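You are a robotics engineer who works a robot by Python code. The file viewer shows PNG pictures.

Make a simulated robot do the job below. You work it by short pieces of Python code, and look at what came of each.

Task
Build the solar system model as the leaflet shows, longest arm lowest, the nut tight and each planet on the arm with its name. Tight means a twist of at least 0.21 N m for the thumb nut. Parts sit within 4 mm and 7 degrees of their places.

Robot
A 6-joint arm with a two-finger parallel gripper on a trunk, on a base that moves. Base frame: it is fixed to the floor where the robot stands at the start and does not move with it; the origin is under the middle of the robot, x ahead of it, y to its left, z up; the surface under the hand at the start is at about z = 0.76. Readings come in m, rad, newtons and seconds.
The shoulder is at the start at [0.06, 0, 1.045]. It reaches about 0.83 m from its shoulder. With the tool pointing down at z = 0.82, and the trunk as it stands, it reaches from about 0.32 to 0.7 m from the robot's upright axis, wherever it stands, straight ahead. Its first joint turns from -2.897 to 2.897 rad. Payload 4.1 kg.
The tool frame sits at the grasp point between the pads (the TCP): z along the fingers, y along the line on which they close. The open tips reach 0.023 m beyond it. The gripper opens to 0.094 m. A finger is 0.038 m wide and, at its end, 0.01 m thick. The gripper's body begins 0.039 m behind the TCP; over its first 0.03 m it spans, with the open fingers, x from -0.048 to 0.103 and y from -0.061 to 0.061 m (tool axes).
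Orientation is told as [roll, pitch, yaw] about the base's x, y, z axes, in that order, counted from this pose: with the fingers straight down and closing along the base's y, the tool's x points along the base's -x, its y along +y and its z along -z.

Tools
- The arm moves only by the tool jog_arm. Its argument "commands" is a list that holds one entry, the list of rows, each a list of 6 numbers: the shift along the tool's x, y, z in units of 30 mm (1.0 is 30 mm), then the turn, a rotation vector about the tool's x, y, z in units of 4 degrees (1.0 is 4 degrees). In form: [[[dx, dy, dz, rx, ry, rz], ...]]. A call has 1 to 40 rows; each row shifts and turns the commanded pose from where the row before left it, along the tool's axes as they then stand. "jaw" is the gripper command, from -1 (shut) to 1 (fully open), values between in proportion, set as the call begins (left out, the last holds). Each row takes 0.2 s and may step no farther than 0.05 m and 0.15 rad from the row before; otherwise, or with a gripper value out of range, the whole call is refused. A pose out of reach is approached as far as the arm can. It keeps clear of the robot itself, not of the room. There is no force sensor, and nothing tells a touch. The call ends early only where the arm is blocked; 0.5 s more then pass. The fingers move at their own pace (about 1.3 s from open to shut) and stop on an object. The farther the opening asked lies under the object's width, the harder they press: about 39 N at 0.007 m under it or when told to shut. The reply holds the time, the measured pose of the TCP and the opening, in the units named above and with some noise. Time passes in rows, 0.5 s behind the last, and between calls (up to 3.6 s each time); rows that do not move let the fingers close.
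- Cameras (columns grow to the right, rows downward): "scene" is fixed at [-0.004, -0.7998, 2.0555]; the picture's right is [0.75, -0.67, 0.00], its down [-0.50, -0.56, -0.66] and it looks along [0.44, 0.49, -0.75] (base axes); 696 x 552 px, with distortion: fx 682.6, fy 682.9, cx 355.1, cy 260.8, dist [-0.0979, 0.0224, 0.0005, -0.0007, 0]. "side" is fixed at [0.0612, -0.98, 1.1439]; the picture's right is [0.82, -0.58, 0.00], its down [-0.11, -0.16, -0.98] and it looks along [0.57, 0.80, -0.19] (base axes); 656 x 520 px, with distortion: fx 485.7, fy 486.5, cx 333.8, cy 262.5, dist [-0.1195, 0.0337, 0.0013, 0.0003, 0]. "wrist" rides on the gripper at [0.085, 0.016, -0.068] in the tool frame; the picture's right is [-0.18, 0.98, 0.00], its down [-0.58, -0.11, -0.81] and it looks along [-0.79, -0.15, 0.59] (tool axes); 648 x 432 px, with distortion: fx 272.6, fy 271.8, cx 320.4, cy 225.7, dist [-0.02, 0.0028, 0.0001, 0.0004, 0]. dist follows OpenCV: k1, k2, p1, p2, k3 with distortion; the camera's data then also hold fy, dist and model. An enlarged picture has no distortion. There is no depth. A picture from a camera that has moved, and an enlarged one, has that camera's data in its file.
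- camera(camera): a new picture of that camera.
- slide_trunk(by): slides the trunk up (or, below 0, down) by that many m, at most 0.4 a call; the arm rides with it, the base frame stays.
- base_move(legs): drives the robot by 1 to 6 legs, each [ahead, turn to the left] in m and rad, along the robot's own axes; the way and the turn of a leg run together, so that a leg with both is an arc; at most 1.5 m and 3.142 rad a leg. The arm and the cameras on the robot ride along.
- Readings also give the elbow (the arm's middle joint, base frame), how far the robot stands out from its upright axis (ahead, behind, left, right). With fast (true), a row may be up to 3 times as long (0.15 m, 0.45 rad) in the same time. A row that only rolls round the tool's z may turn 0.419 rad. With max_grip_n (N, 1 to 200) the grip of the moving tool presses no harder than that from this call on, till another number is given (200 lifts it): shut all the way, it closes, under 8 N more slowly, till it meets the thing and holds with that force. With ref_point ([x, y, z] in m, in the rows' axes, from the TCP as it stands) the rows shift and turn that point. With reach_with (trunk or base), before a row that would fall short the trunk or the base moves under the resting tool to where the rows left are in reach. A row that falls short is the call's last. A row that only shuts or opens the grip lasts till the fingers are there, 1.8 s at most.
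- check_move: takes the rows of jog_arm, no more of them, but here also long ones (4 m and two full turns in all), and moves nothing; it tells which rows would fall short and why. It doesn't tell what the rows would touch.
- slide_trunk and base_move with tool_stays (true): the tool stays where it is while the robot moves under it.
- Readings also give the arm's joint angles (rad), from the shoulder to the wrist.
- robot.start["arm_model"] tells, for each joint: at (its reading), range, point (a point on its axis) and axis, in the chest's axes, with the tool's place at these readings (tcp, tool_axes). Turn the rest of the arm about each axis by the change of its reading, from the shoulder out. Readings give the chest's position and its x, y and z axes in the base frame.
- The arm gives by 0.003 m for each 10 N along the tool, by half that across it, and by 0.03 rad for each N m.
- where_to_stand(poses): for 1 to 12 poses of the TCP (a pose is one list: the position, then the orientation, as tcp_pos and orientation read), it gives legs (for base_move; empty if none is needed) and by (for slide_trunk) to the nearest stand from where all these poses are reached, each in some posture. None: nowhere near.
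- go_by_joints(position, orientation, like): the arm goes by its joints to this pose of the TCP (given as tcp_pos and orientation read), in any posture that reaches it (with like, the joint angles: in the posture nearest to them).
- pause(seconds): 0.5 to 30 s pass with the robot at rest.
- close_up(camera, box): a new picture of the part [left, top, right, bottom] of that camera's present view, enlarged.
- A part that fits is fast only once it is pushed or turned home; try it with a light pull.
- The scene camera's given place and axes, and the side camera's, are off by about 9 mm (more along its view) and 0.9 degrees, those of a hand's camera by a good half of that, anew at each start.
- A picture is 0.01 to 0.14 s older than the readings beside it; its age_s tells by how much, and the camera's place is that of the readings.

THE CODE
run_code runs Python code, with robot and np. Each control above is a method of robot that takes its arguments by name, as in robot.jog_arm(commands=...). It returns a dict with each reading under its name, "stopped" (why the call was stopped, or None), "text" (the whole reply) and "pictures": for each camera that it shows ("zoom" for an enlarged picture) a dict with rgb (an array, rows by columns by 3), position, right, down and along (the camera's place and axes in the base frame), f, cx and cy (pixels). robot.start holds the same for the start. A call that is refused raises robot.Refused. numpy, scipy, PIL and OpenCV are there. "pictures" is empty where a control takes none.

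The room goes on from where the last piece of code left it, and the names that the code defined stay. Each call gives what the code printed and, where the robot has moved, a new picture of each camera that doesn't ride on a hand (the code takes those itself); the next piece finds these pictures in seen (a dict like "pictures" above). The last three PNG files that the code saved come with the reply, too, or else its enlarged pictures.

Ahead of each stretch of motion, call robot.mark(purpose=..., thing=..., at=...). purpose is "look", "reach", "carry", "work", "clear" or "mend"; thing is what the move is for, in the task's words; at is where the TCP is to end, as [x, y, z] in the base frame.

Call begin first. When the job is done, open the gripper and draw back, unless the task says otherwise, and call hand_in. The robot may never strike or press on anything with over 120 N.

Request:
begin()

```text
The code runs in /workdir/runs/start0.
time: 0.0
tcp_pos: [0.3903, 0.1614, 1.0365]
orientation: [0.0, 0.0, -0.001]
opening: 0.0938
joint angles: [-0.454, 0.073, 0.0, 2.032, 0.0, 1.038, 0.454]
elbow: [0.1133, 0.0287, 1.3544]
trunk travel left (down, up): [-0.475, 0.115]
robot x, y, heading: [-0.0015, 0.0037, 0.001]
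stands out: [0.443, 0.255, 0.276, 0.268]
chest position: [0.0003, -0.0013, 1.0453]
chest axes: [[1.0, 0.0, 0.0], [0.0, 1.0, -0.0001], [0.0, 0.0001, 1.0]]
at 0 s; pictures: scene, side
```

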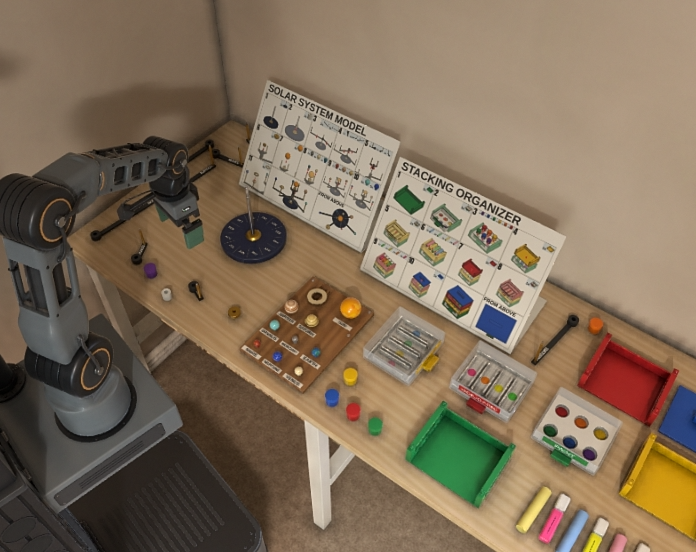

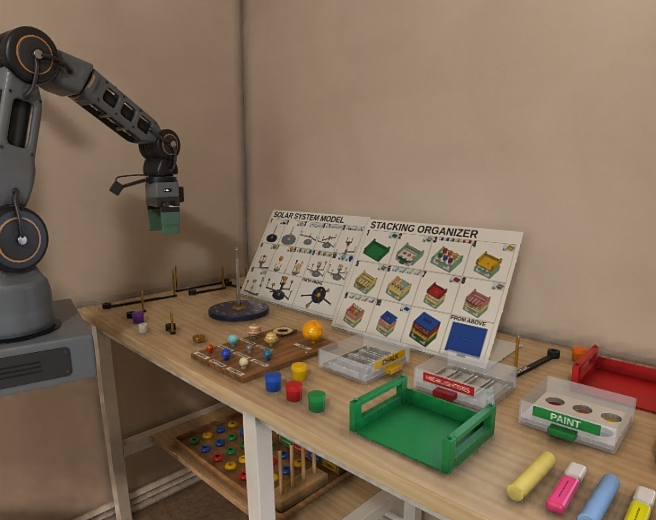

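```python
from PIL import Image
import cv2, json
print(robot.start.keys())
print(robot.start['arm_model'])
print(robot.start['text'])
r=robot.close_up(camera='scene', box=[230,70,410,260])
print(r.keys(), r['pictures'].keys(), r['text'])
z=r['pictures']['zoom']; print({k:(v if k!='rgb' else v.shape) for k,v in z.items()})
Image.fromarray(z['rgb']).save('a.png')
r=robot.close_up(camera='side', box=[235,200,385,325])
z=r['pictures']['zoom'];Image.fromarray(z['rgb']).save('b.png')
r=robot.camera(camera='wrist')
z=r['pictures']['wrist'];Image.fromarray(z['rgb']).save('c.png')
print({k:(v if k!='rgb' else v.shape) for k,v in z.items()})
```

```text
dict_keys(['stopped', 'text', 'time', 'tcp_pos', 'orientation', 'opening', 'joint angles', 'elbow', 'trunk travel left (down, up)', 'robot x, y, heading', 'stands out', 'chest position', 'chest axes', 'pictures', 'arm_model'])
{'at': [-0.45361, 0.07295, 0.0, 2.03087, 0.0, 1.03777, 0.45361], 'range': [[-2.86234, 2.86234], [-1.46608, 2.05949], [0.0, 0.0], [0.03491, 2.56563], [-2.86234, 2.86234], [-2.00713, 2.00713], [-3.00197, 3.00197]], 'point': [[0.06, -0.0001, -0.1608], [0.06, -0.0001, 0.0001], [0.0661, 0.0029, 0.0935], [0.1129, 0.0257, 0.3088], [0.2129, 0.0744, 0.2852], [0.3903, 0.1609, 0.1688], [0.3903, 0.1609, 0.0988]], 'axis': [[0.0, 0.0001, -1.0], [-0.4382, 0.8989, 0.0001], [0.0, 0.0, 0.0], [-0.4382, 0.8989, 0.0001], [0.7742, 0.3775, -0.5081], [-0.4382, 0.8989, 0.0], [0.0, 0.0, -1.0]], 'slides': [False, False, False, False, False, False, False], 'tcp': [0.3903, 0.1609, -0.0082], 'tool_axes': [[-1.0, -0.0001, 0.0], [-0.0001, 1.0, 0.0], [0.0, 0.0, -1.0]]}
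time: 0.0
tcp_pos: [0.3903, 0.1614, 1.0365]
orientation: [0.0, 0.0, -0.001]
opening: 0.0938
joint angles: [-0.454, 0.073, 0.0, 2.032, 0.0, 1.038, 0.454]
elbow: [0.1133, 0.0287, 1.3544]
trunk travel left (down, up): [-0.475, 0.115]
robot x, y, heading: [-0.0015, 0.0037, 0.001]
stands out: [0.443, 0.255, 0.276, 0.268]
chest position: [0.0003, -0.0013, 1.0453]
chest axes: [[1.0, 0.0, 0.0], [0.0, 1.0, -0.0001], [0.0, 0.0001, 1.0]]
dict_keys(['stopped', 'text', '2.86 times; it has an f, cx and cy of its own', 'pictures']) dict_keys(['zoom']) 2.86 times; it has an f, cx and cy of its own
{'position': array([-0.004 , -0.7998,  2.0555]), 'right': array([ 0.7451, -0.667 ,  0.    ]), 'down': array([-0.5025, -0.5614, -0.6575]), 'along': array([ 0.4385,  0.4899, -0.7535]), 'f': 1951.4, 'cx': 449.5, 'cy': 551.4, 'age_s': 0.031, 'rgb': (549, 696, 3)}
{'position': array([0.3051, 0.1777, 1.1054]), 'right': array([1.843e-01, 9.828e-01, 7.000e-04]), 'down': array([ 0.5808, -0.1094,  0.8066]), 'along': array([ 0.7928, -0.1484, -0.5911]), 'f': 272.6, 'cx': 320.4, 'cy': 225.7, 'fy': 271.8, 'dist': array([-0.02  ,  0.0028,  0.0001,  0.0004,  0.    ]), 'model': 'radial', 'age_s': 0.027, 'rgb': (432, 648, 3)}
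at 0 s; pictures: a.png, b.png, c.png
```

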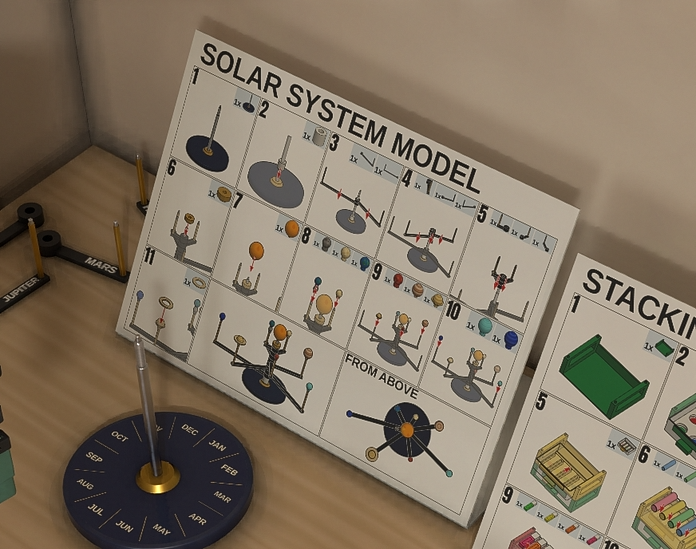

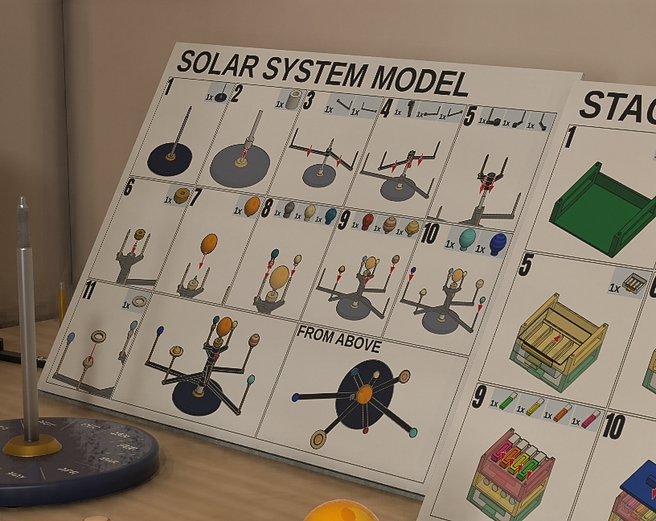

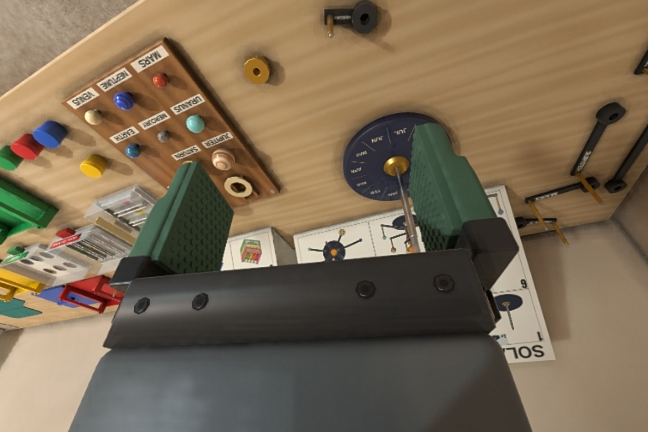

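```python
def cu(cam,box,name=None,scale=1):
    r=robot.close_up(camera=cam, box=[int(b) for b in box])
    z=r['pictures']['zoom']
    if name:
        im=Image.fromarray(z['rgb'])
        if scale!=1: im=im.resize((int(im.width*scale),int(im.height*scale)),Image.LANCZOS)
        im.save(name)
    return z
z1=cu('side',[258,213,328,268],'a.png',1.6)
z2=cu('side',[305,213,375,268],'b.png',1.6)
z3=cu('side',[240,255,350,320],'c.png',1.6)
```

```text
at 0 s; pictures: a.png, b.png, c.png
```

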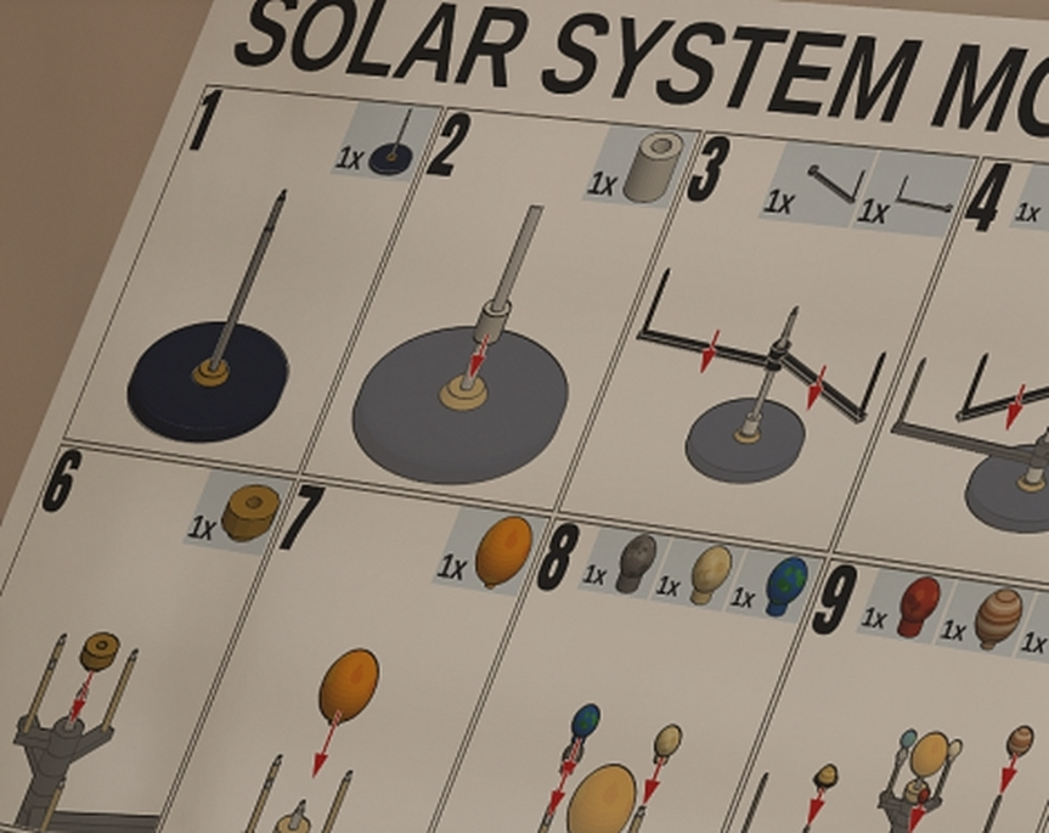

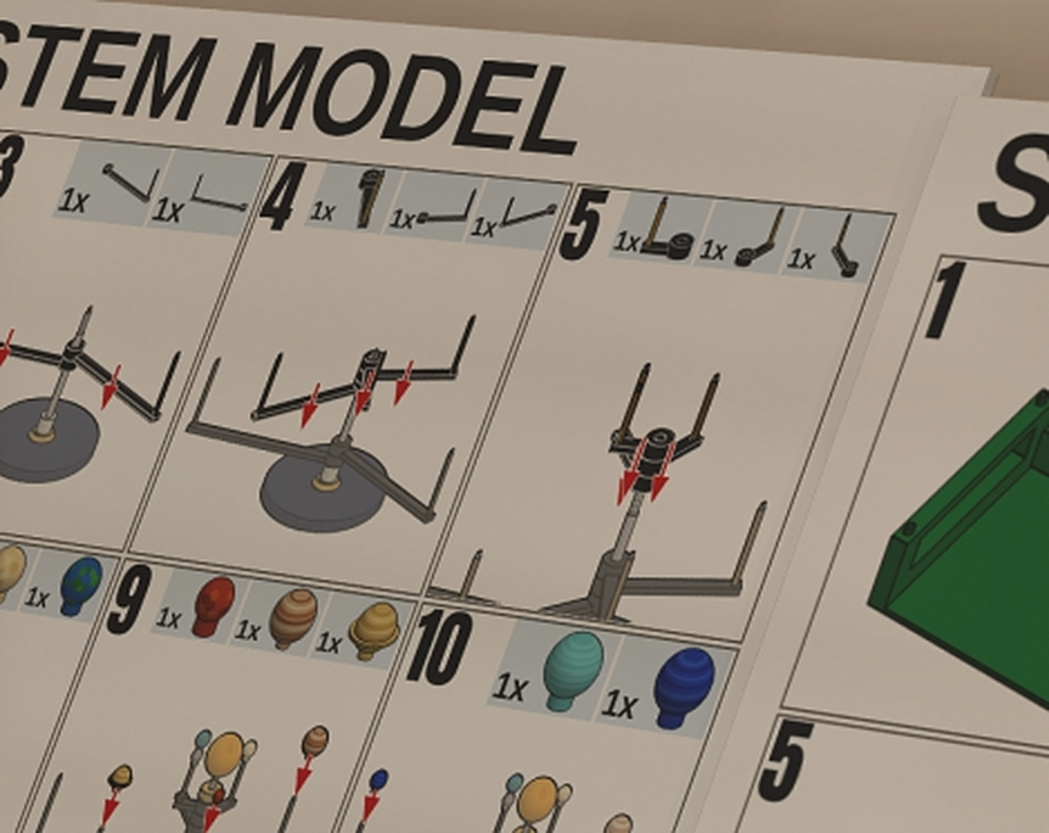

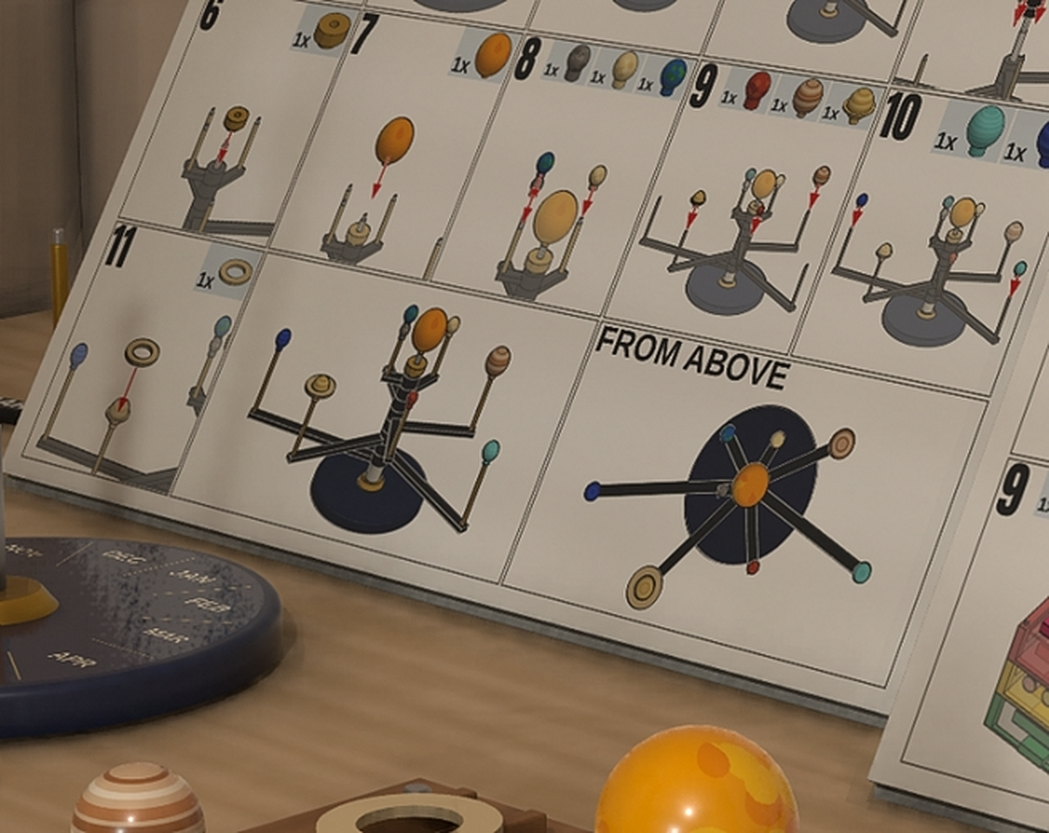

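```python
z1=cu('scene',[245,90,335,165],'a.png',1.6)
z2=cu('scene',[310,110,400,195],'b.png',1.6)
z3=cu('scene',[260,165,380,255],'c.png',1.6)
```

```text
at 0 s; pictures: a.png, b.png, c.png
```

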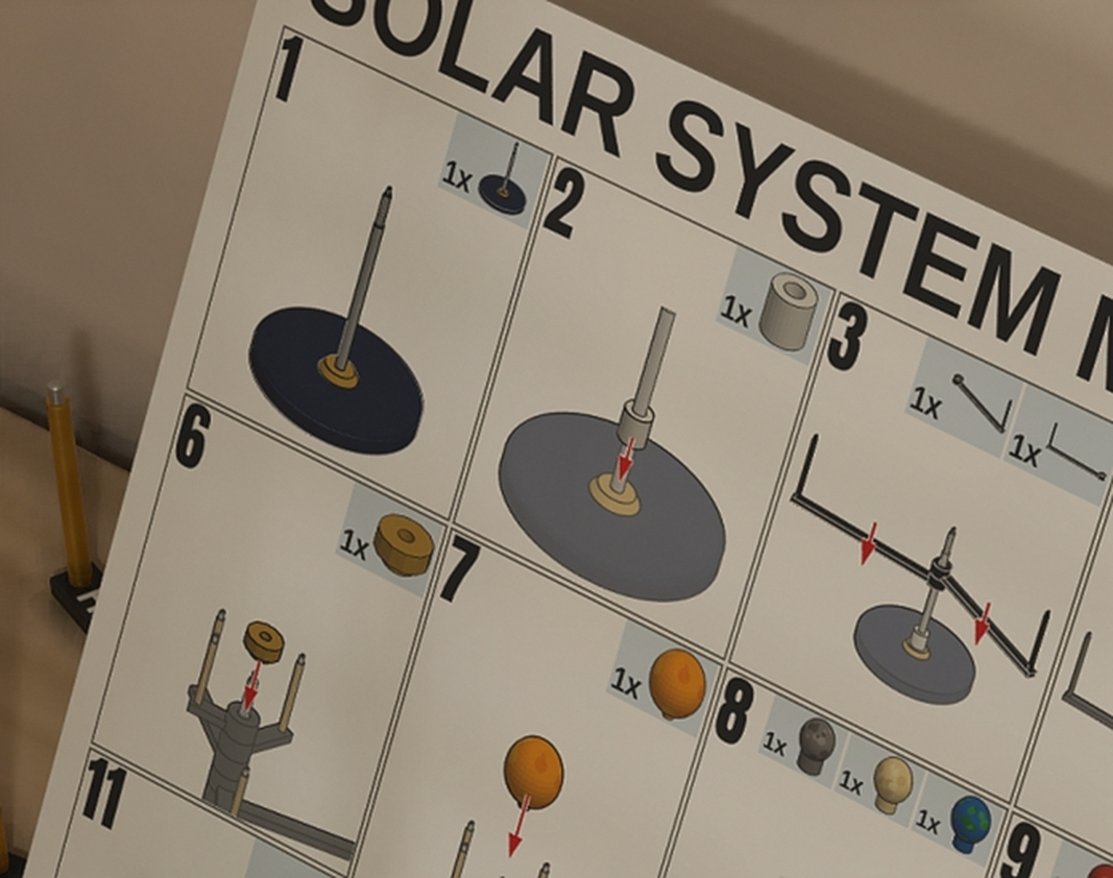

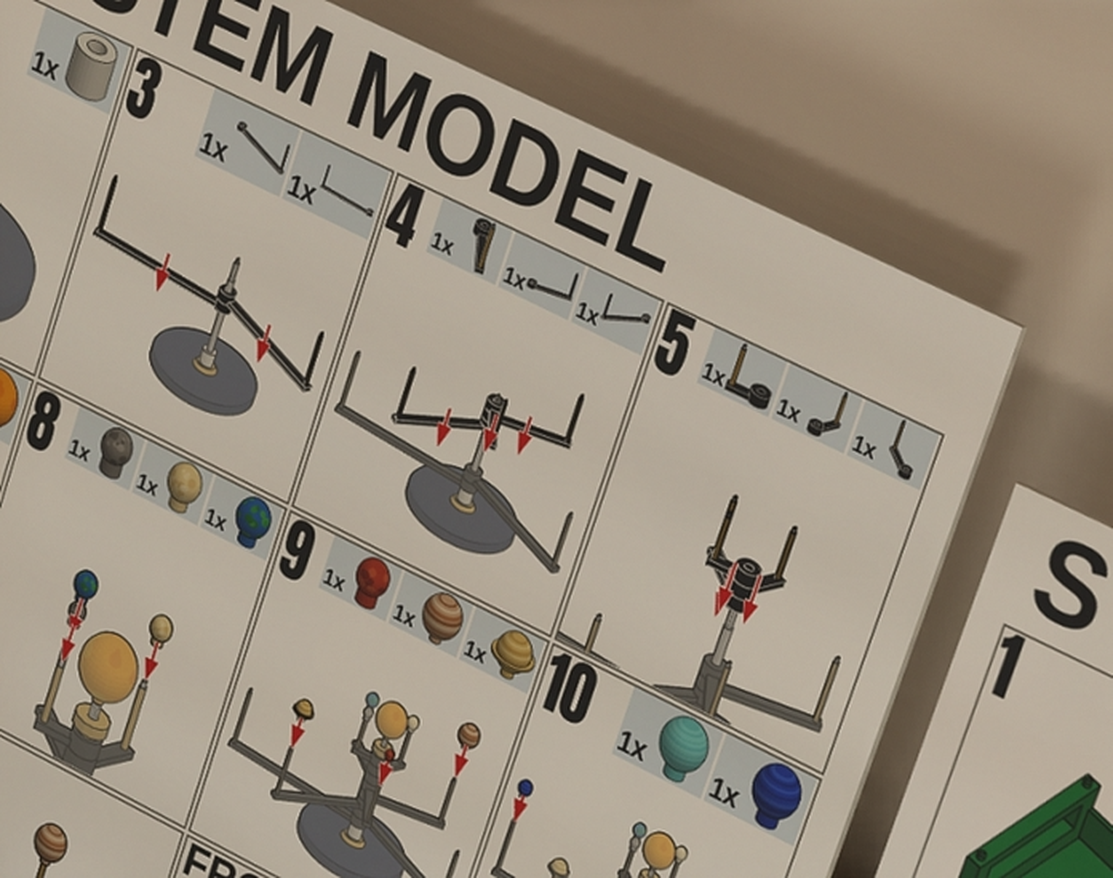

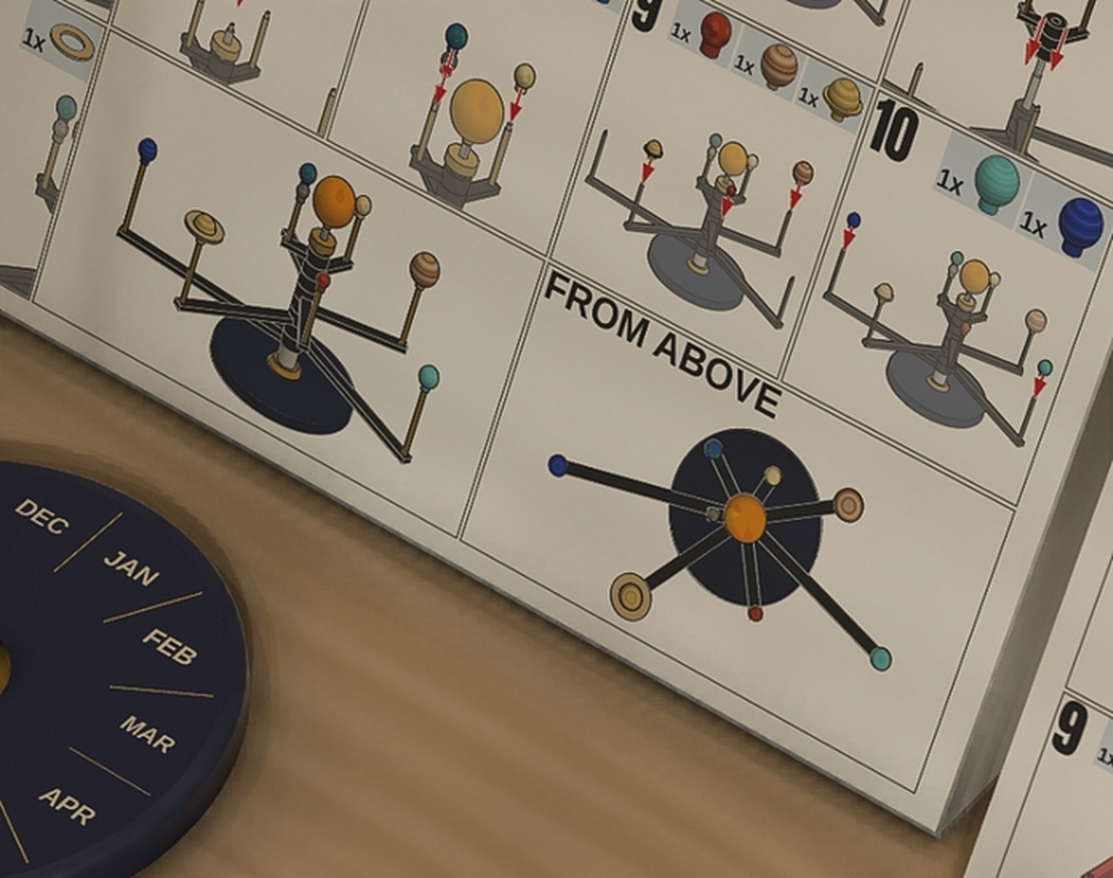

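```python
z1=cu('scene',[65,125,255,275],'a.png',1.6)
z2=cu('scene',[115,225,265,335],'b.png',1.6)
z3=cu('scene',[235,270,385,395],'c.png',1.6)
```

```text
at 0 s; pictures: a.png, b.png, c.png
```

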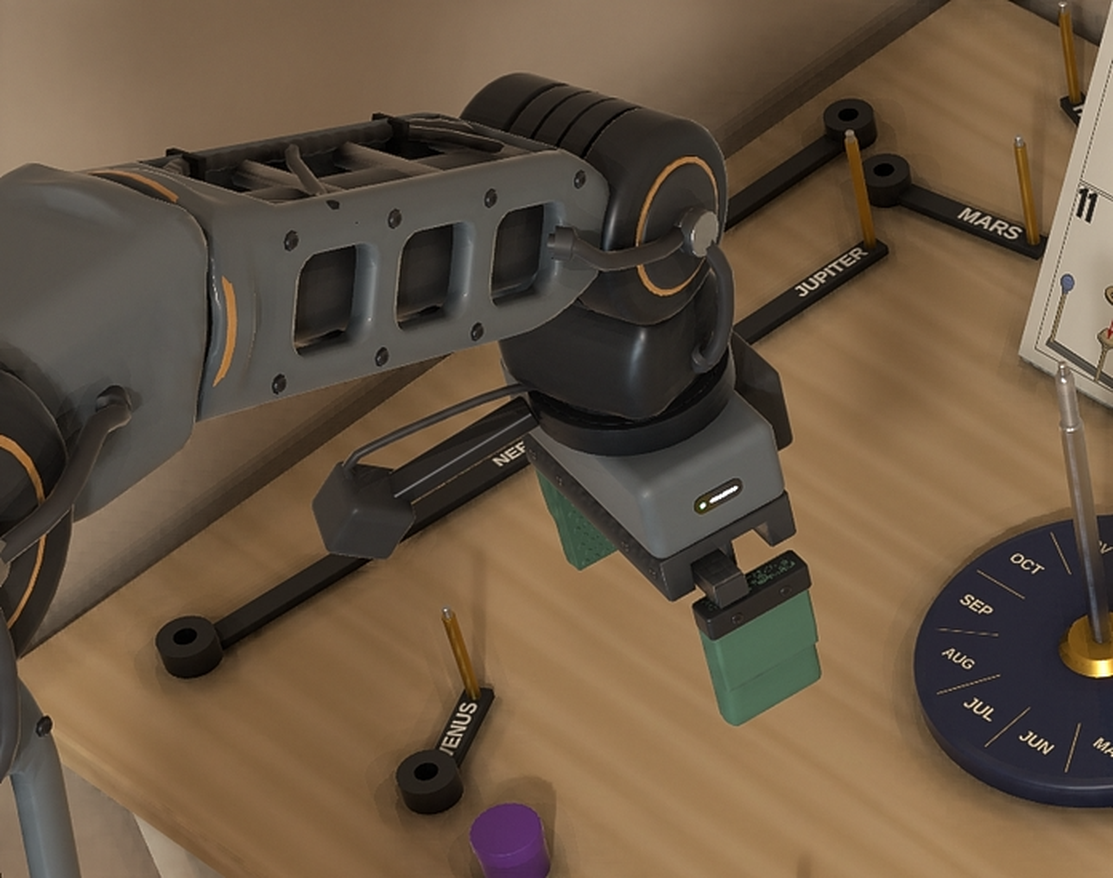

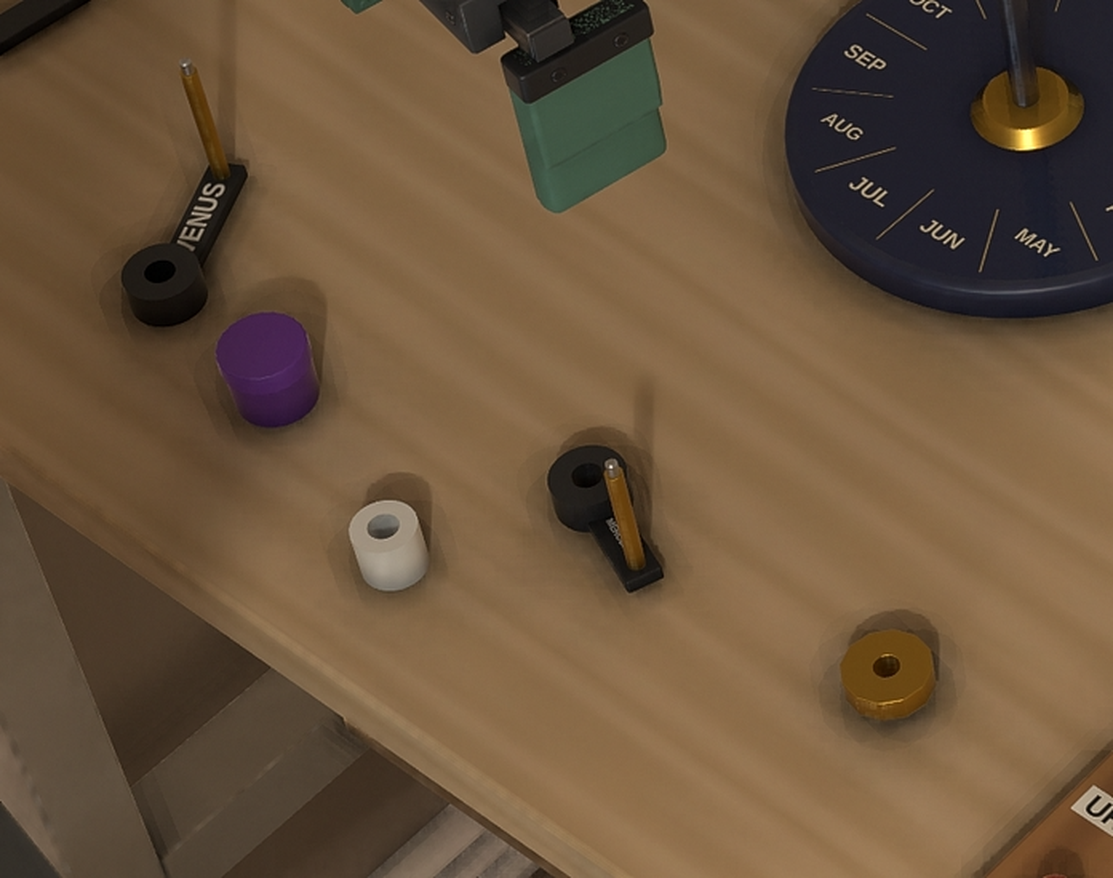

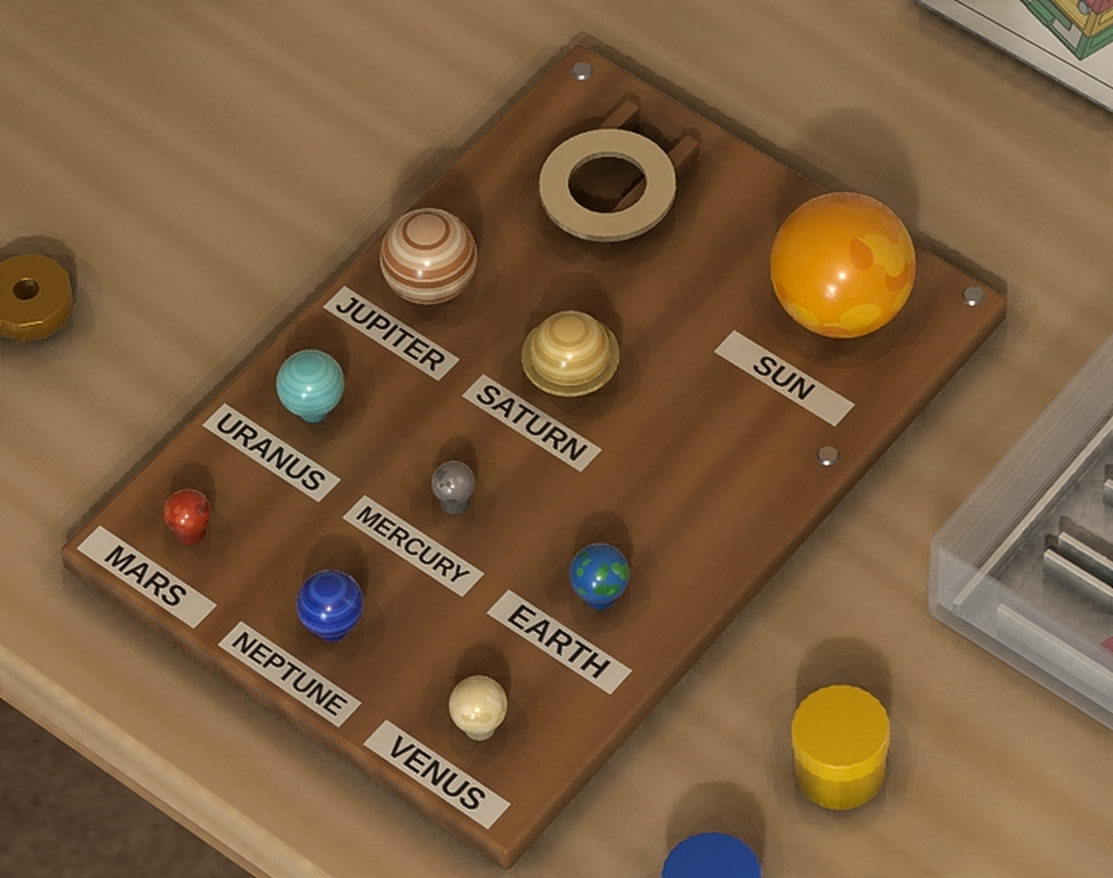

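```python
z1=cu('side',[85,245,275,365],'a.png',1.6)
z2=cu('side',[180,305,340,395],'b.png',1.6)
z3=cu('scene',[510,290,620,385],'c.png',1.6)
```

```text
at 0 s; pictures: a.png, b.png, c.png
```

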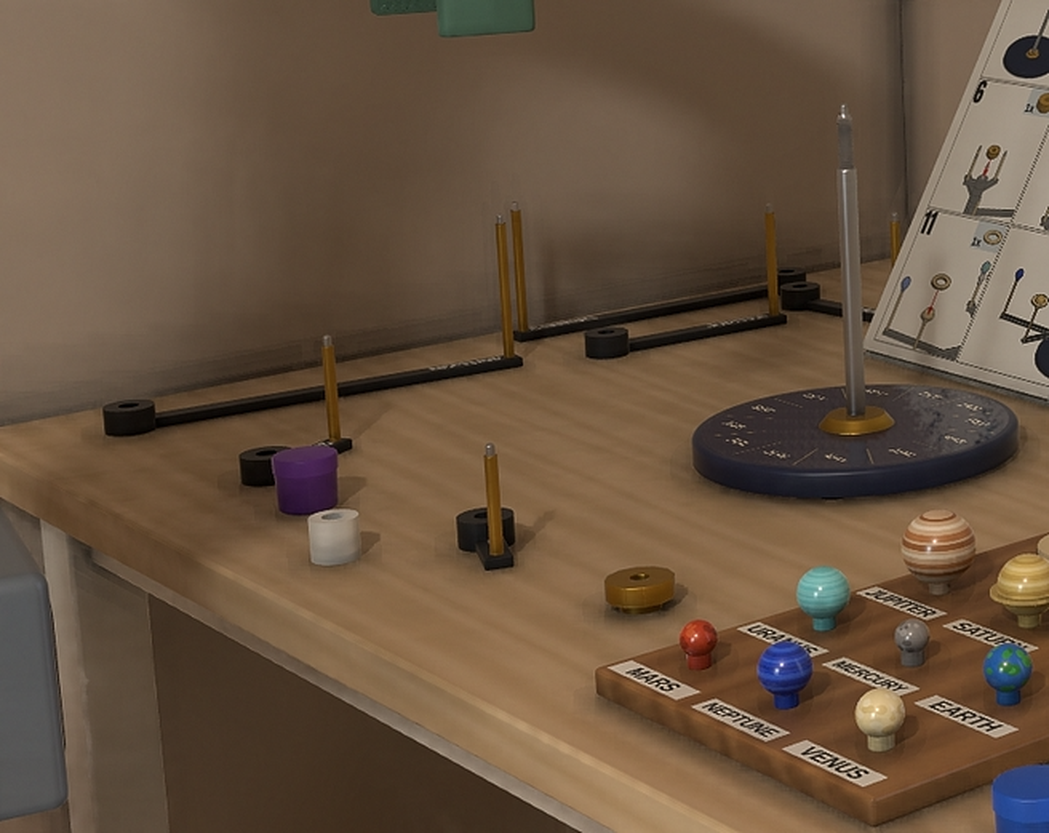

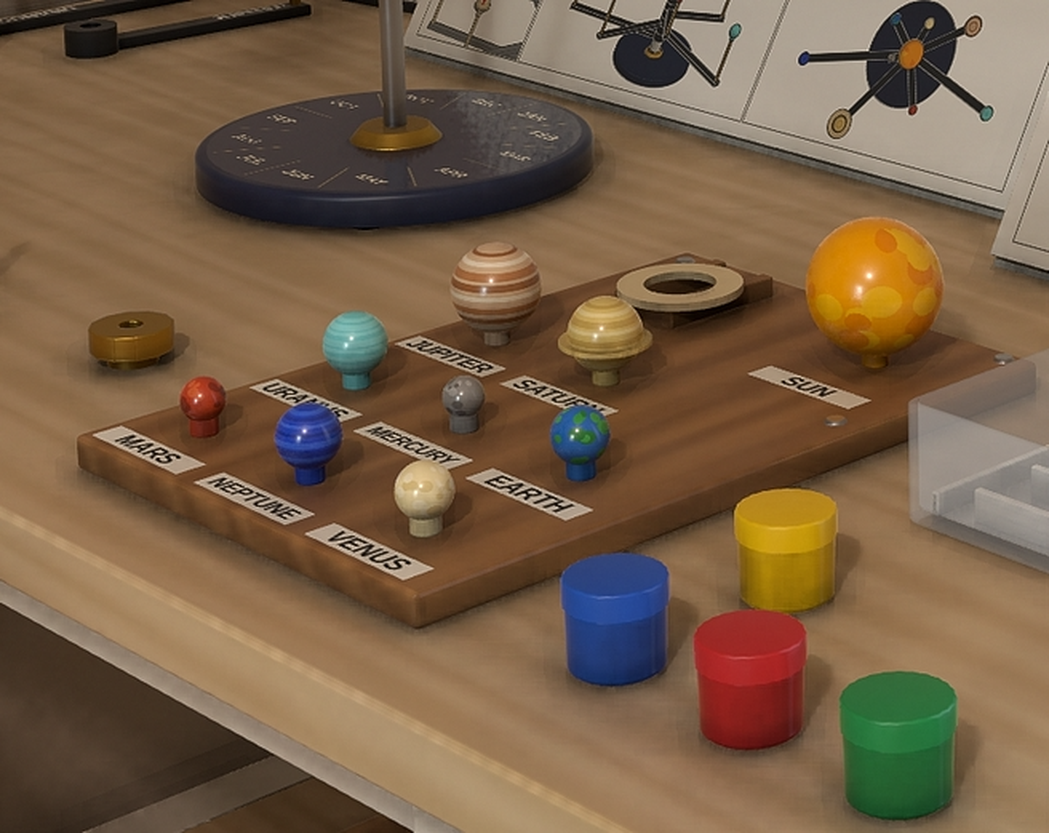

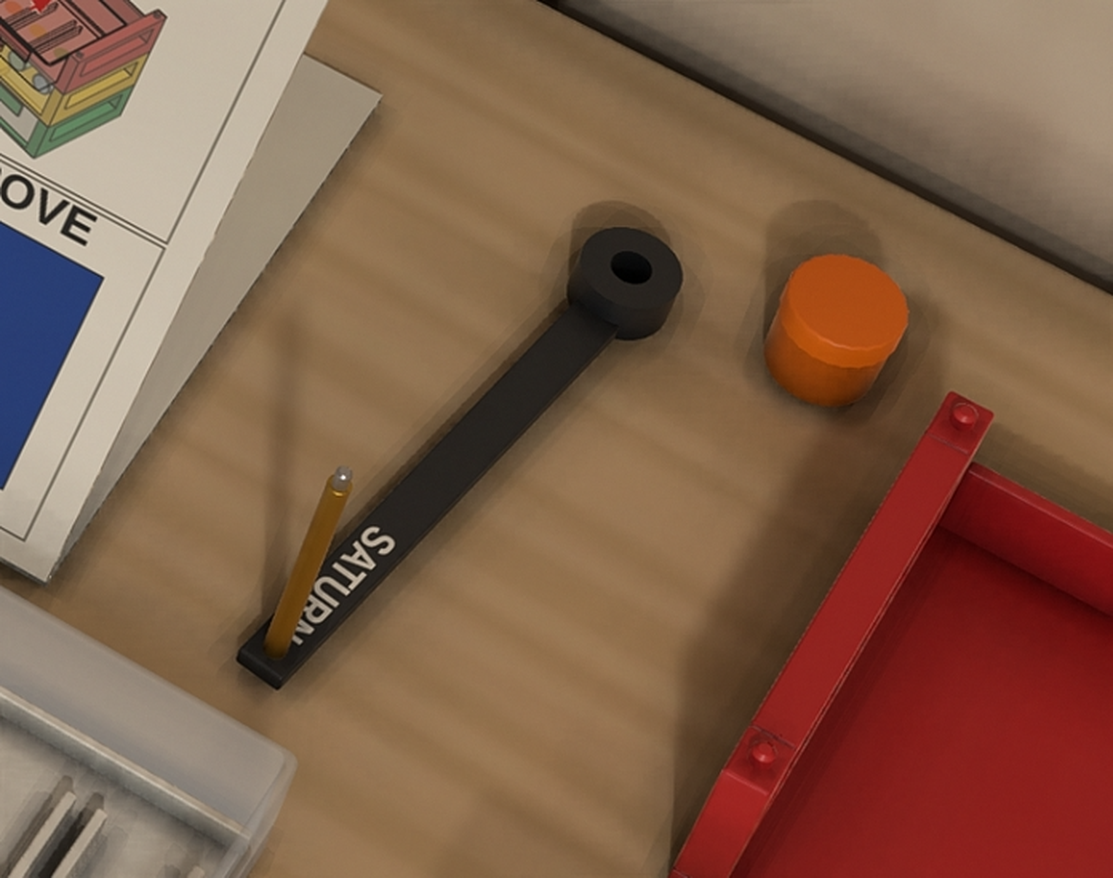

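```python
from scipy.spatial.transform import Rotation as Rot
from scipy.optimize import least_squares
np.set_printoptions(precision=4,suppress=True,linewidth=160)
S0=robot.start['pictures']
for k,v in S0.items(): print(k,{a:(b if a!='rgb' else b.shape) for a,b in v.items()})
def ray(p,u,v):
    fy=p.get('fy',p['f'])
    x=(u-p['cx'])/p['f']; y=(v-p['cy'])/fy
    if 'dist' in p:
        q=cv2.undistortPoints(np.array([[[x,y]]],float),np.eye(3),np.array(p['dist'],float))[0,0]; x,y=q
    d=np.array(p['right'])*x+np.array(p['down'])*y+np.array(p['along'])
    return np.array(p['position'],float), d/np.linalg.norm(d)
def proj(p,X):
    X=np.atleast_2d(X)-np.array(p['position'])
    c=X@np.array([p['right'],p['down'],p['along']]).T
    x=c[:,0]/c[:,2]; y=c[:,1]/c[:,2]
    if 'dist' in p:
        k1,k2,p1,p2,k3=p['dist']; r2=x*x+y*y; g=1+k1*r2+k2*r2*r2+k3*r2**3
        x,y=x*g+2*p1*x*y+p2*(r2+2*x*x), y*g+p1*(r2+2*y*y)+2*p2*x*y
    return np.stack([x*p['f']+p['cx'],y*p.get('fy',p['f'])+p['cy']],1).squeeze()
def tri(rs):
    A=np.zeros((3,3));b=np.zeros(3)
    for o,d in rs:
        M=np.eye(3)-np.outer(d,d);A+=M;b+=M@o
    X=np.linalg.solve(A,b)
    return X,[np.linalg.norm(np.cross(X-o,d)) for o,d in rs]
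def onz(r,z):
    o,d=r; return o+d*(z-o[2])/d[2]
A1=cu('scene',[65,125,255,275]);A2=cu('scene',[115,225,265,335]);A3=cu('scene',[235,270,385,395]);A4=cu('scene',[510,290,620,385])
B1=cu('side',[85,245,275,365]);B2=cu('side',[180,305,340,395])
def r16(p,u,v): return ray(p,(u+.5)/1.6-.5,(v+.5)/1.6-.5)
pairs={'shaft tip':((A1,1062,364),(B1,843,105)),
'nep hub':((A1,185,636),(B1,129,404)),
'ven hub':((A2,159,271),(B1,266,452)),
'ven tip':((A2,185,62),(B1,327,337)),
'spacer':((A2,383,526),(B1,333,515)),
'mer hub':((A2,586,475),(B1,485,513)),
'mer tip':((A2,611,461),(B1,489,445)),
'nut':((A2,886,665),(B1,639,577)),
'jup tip':((A1,850,132),(B1,769,205)),
'mars hub':((A1,884,170),(B1,800,286)),
'ura hub':((A1,848,115),(B1,790,271)),
'mars tip':((A1,1018,137),(B1,894,213)),
'sun':((A3,843,265),(B2,875,286)),
'jupiter':((A3,428,256),(B2,495,287)),
'mars':((A3,187,512),(B2,203,398)),
'venus':((A3,478,703),(B2,424,489)),
'earth':((A3,599,573),(B2,580,434)),
'neptune':((A3,329,603),(B2,308,436)),
'uranus':((A3,310,383),(B2,355,343)),
'mercury':((A3,453,482),(B2,463,396)),
'ring':((A3,608,183),(B2,680,282)),
}
for k,(a,b) in pairs.items():
    X,e=tri([r16(*a),r16(*b)]);print(k,X,np.round(e[0]*2000,1))
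```

```text
scene {'position': array([-0.004 , -0.7998,  2.0555]), 'right': array([ 0.7451, -0.667 ,  0.    ]), 'down': array([-0.5025, -0.5614, -0.6575]), 'along': array([ 0.4385,  0.4899, -0.7535]), 'f': 682.6, 'cx': 355.1, 'cy': 260.8, 'fy': 682.9, 'dist': array([-0.0979,  0.0224,  0.0005, -0.0007,  0.    ]), 'model': 'radial', 'age_s': 0.031, 'rgb': (552, 696, 3)}
wrist {'position': array([0.3051, 0.1777, 1.1054]), 'right': array([0.1843, 0.9828, 0.0007]), 'down': array([ 0.5808, -0.1094,  0.8066]), 'along': array([ 0.7928, -0.1484, -0.5911]), 'f': 272.6, 'cx': 320.4, 'cy': 225.7, 'fy': 271.8, 'dist': array([-0.02  ,  0.0028,  0.0001,  0.0004,  0.    ]), 'model': 'radial', 'age_s': 0.027, 'rgb': (432, 648, 3)}
side {'position': array([ 0.0612, -0.98  ,  1.1439]), 'right': array([ 0.8154, -0.5789,  0.    ]), 'down': array([-0.1128, -0.1588, -0.9808]), 'along': array([ 0.5678,  0.7998, -0.1948]), 'f': 485.7, 'cx': 333.8, 'cy': 262.5, 'fy': 486.5, 'dist': array([-0.1195,  0.0337,  0.0013,  0.0003,  0.    ]), 'model': 'radial', 'age_s': 0.036, 'rgb': (520, 656, 3)}
shaft tip [0.6249 0.3025 0.9158] 3.6
nep hub [0.3082 0.6052 0.7294] 0.5
ven hub [0.3491 0.4523 0.7314] 1.1
ven tip [0.3928 0.486  0.7821] 1.3
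spacer [0.3448 0.2915 0.7405] 1.3
mer hub [0.4107 0.2692 0.7347] 3.0
mer tip [0.405  0.2318 0.7805] 1.5
nut [0.4402 0.1339 0.7349] 3.3
jup tip [0.7139 0.6328 0.794 ] 4.3
mars hub [0.7495 0.6728 0.725 ] 5.6
ura hub [0.7628 0.7248 0.7238] 8.1
mars tip [0.7782 0.5767 0.7902] 6.0
sun [ 0.6446 -0.0657  0.765 ] 8.9
jupiter [0.545  0.0382 0.7554] 5.8
mars [0.4229 0.0139 0.747 ] 4.0
venus [ 0.448  -0.1089  0.7496] 5.0
earth [ 0.5087 -0.0974  0.7501] 6.6
neptune [ 0.4352 -0.0476  0.7504] 4.5
uranus [0.4841 0.0262 0.7501] 4.9
mercury [ 0.4964 -0.0354  0.7467] 5.6
ring [0.6163 0.027  0.7461] 7.6
at 0 s; pictures: 020_zoom.png, 021_zoom.png, 022_zoom.png
```

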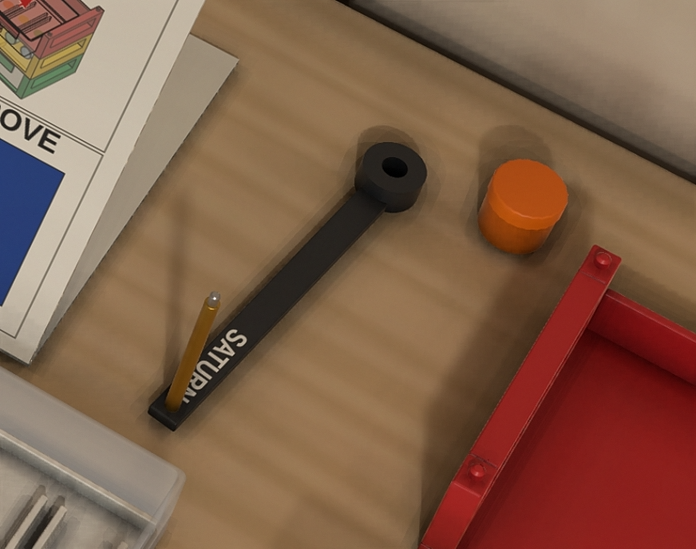

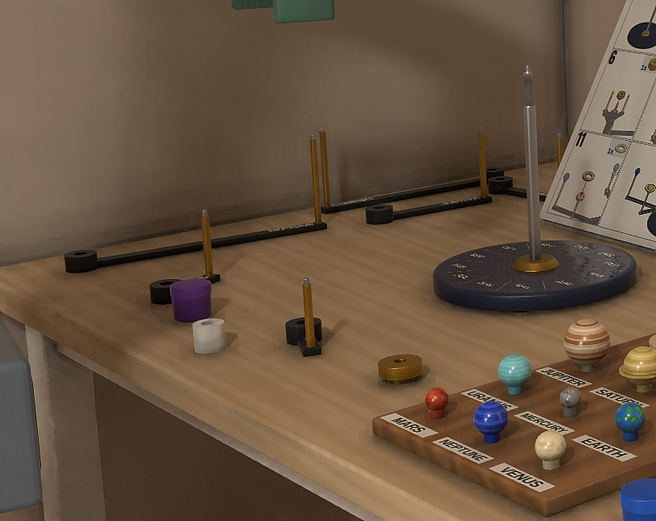

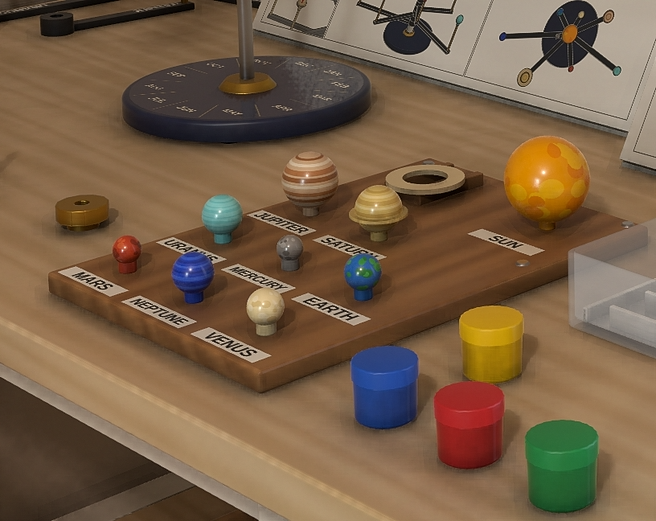

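```python
G1=cu('scene',[140,175,225,255],'a.png',1.6)
G2=cu('side',[105,160,205,245],'b.png',1.6)
W0=robot.camera(camera='wrist')['pictures']['wrist']
Image.fromarray(W0['rgb']).resize((648*2,432*2),Image.LANCZOS).save('c.png')
print(G1['f'],G2['f'])
```

```text
4629.1 2868.2
at 0 s; pictures: a.png, b.png, c.png
```

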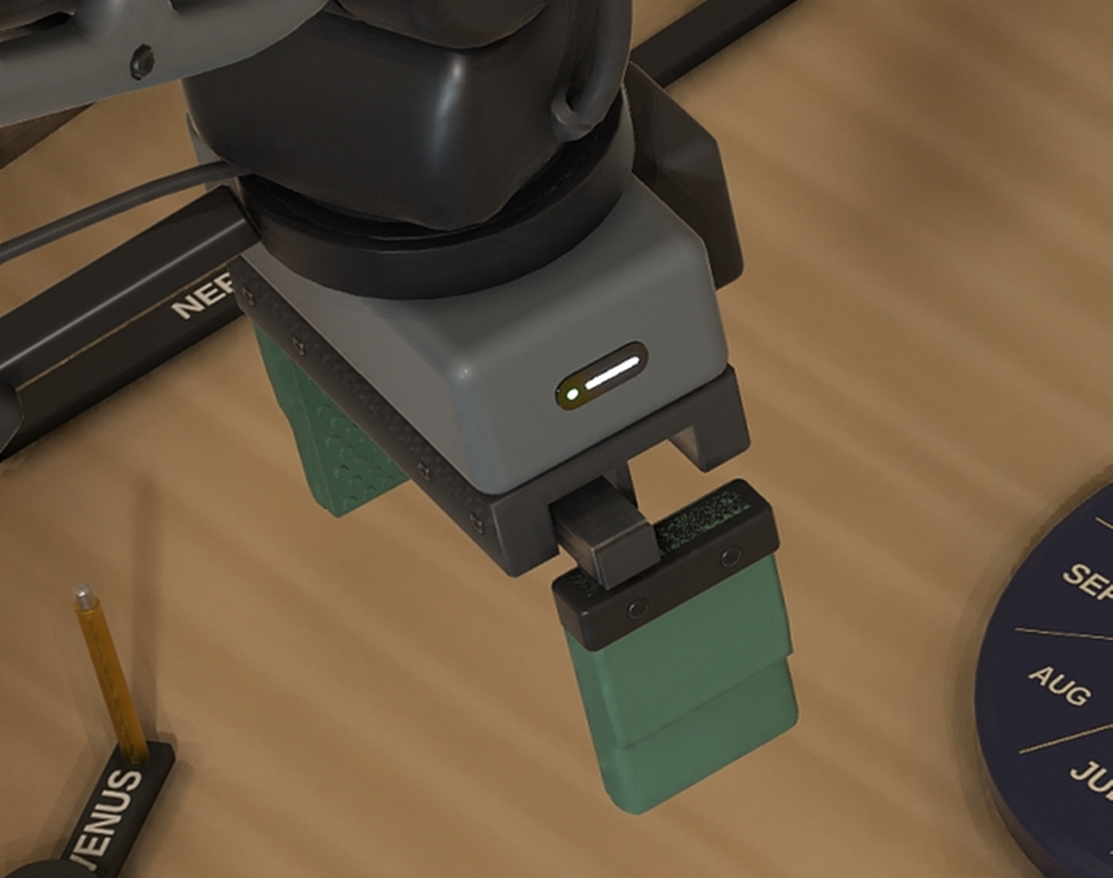

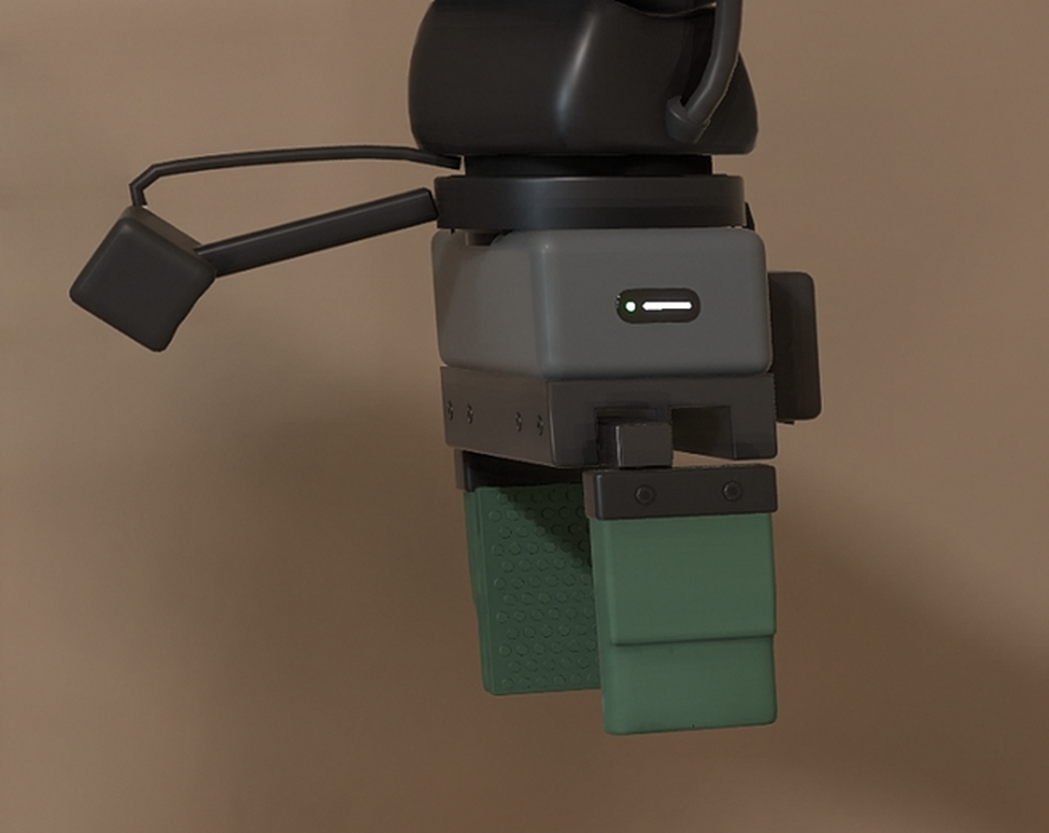

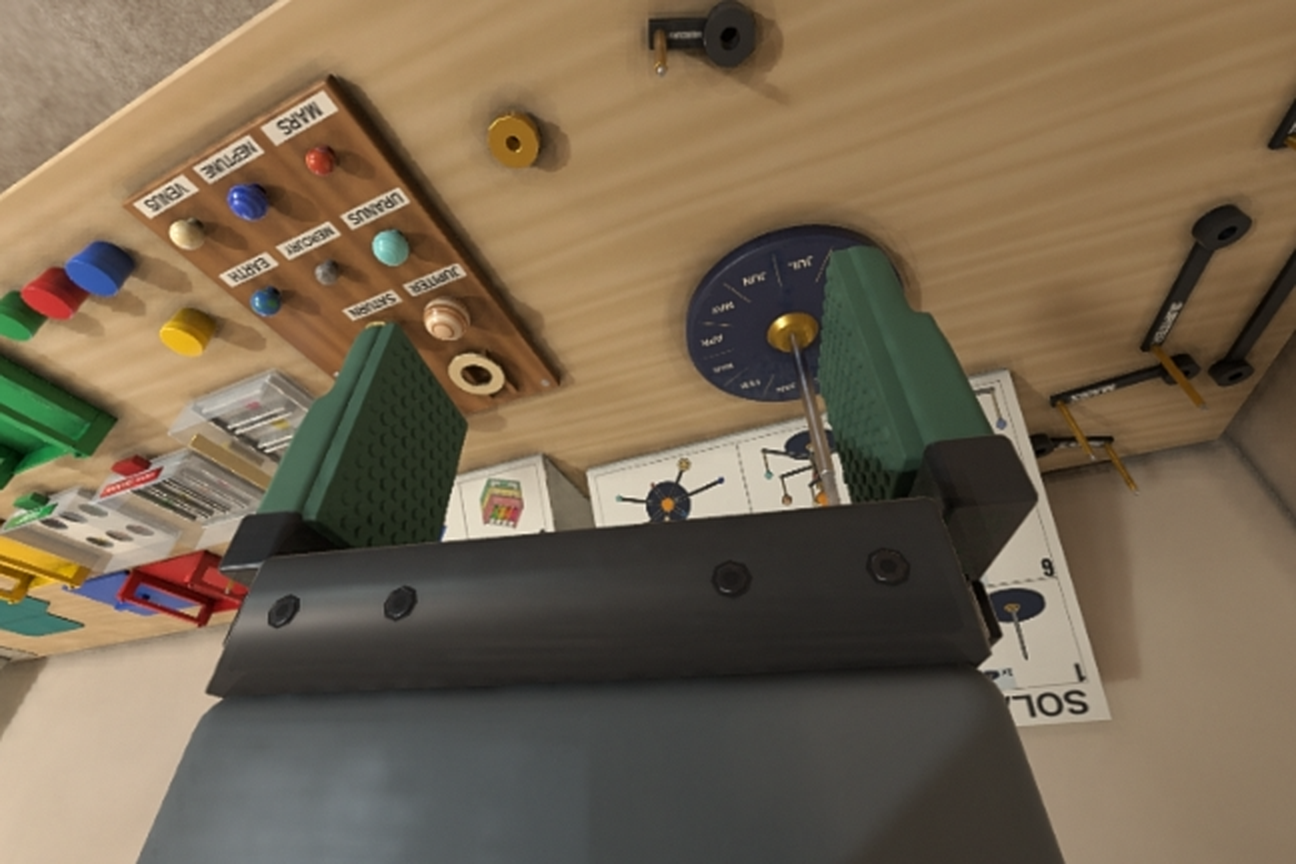

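```python
WA=cu('wrist',[55,25,290,215],'a.png',1.6)
WB=cu('wrist',[230,0,440,140],'b.png',1.6)
WC=cu('wrist',[480,80,648,260],'c.png',1.6)
for w in (WA,WB,WC): print({k:(v if k!='rgb' else v.shape) for k,v in w.items()})
```

```text
{'position': array([0.3051, 0.1777, 1.1054]), 'right': array([0.1843, 0.9828, 0.0007]), 'down': array([ 0.5808, -0.1094,  0.8066]), 'along': array([ 0.7928, -0.1484, -0.5911]), 'f': 607.2, 'cx': 661.3, 'cy': 460.2, 'age_s': 0.027, 'rgb': (436, 648, 3)}
{'position': array([0.3051, 0.1777, 1.1054]), 'right': array([0.1843, 0.9828, 0.0007]), 'down': array([ 0.5808, -0.1094,  0.8066]), 'along': array([ 0.7928, -0.1484, -0.5911]), 'f': 826.8, 'cx': 279.1, 'cy': 697.4, 'age_s': 0.027, 'rgb': (436, 648, 3)}
{'position': array([0.3051, 0.1777, 1.1054]), 'right': array([0.1843, 0.9828, 0.0007]), 'down': array([ 0.5808, -0.1094,  0.8066]), 'along': array([ 0.7928, -0.1484, -0.5911]), 'f': 641.9, 'cx': -171.5, 'cy': 353.4, 'age_s': 0.027, 'rgb': (436, 648, 3)}
at 0 s; pictures: a.png, b.png, c.png
```

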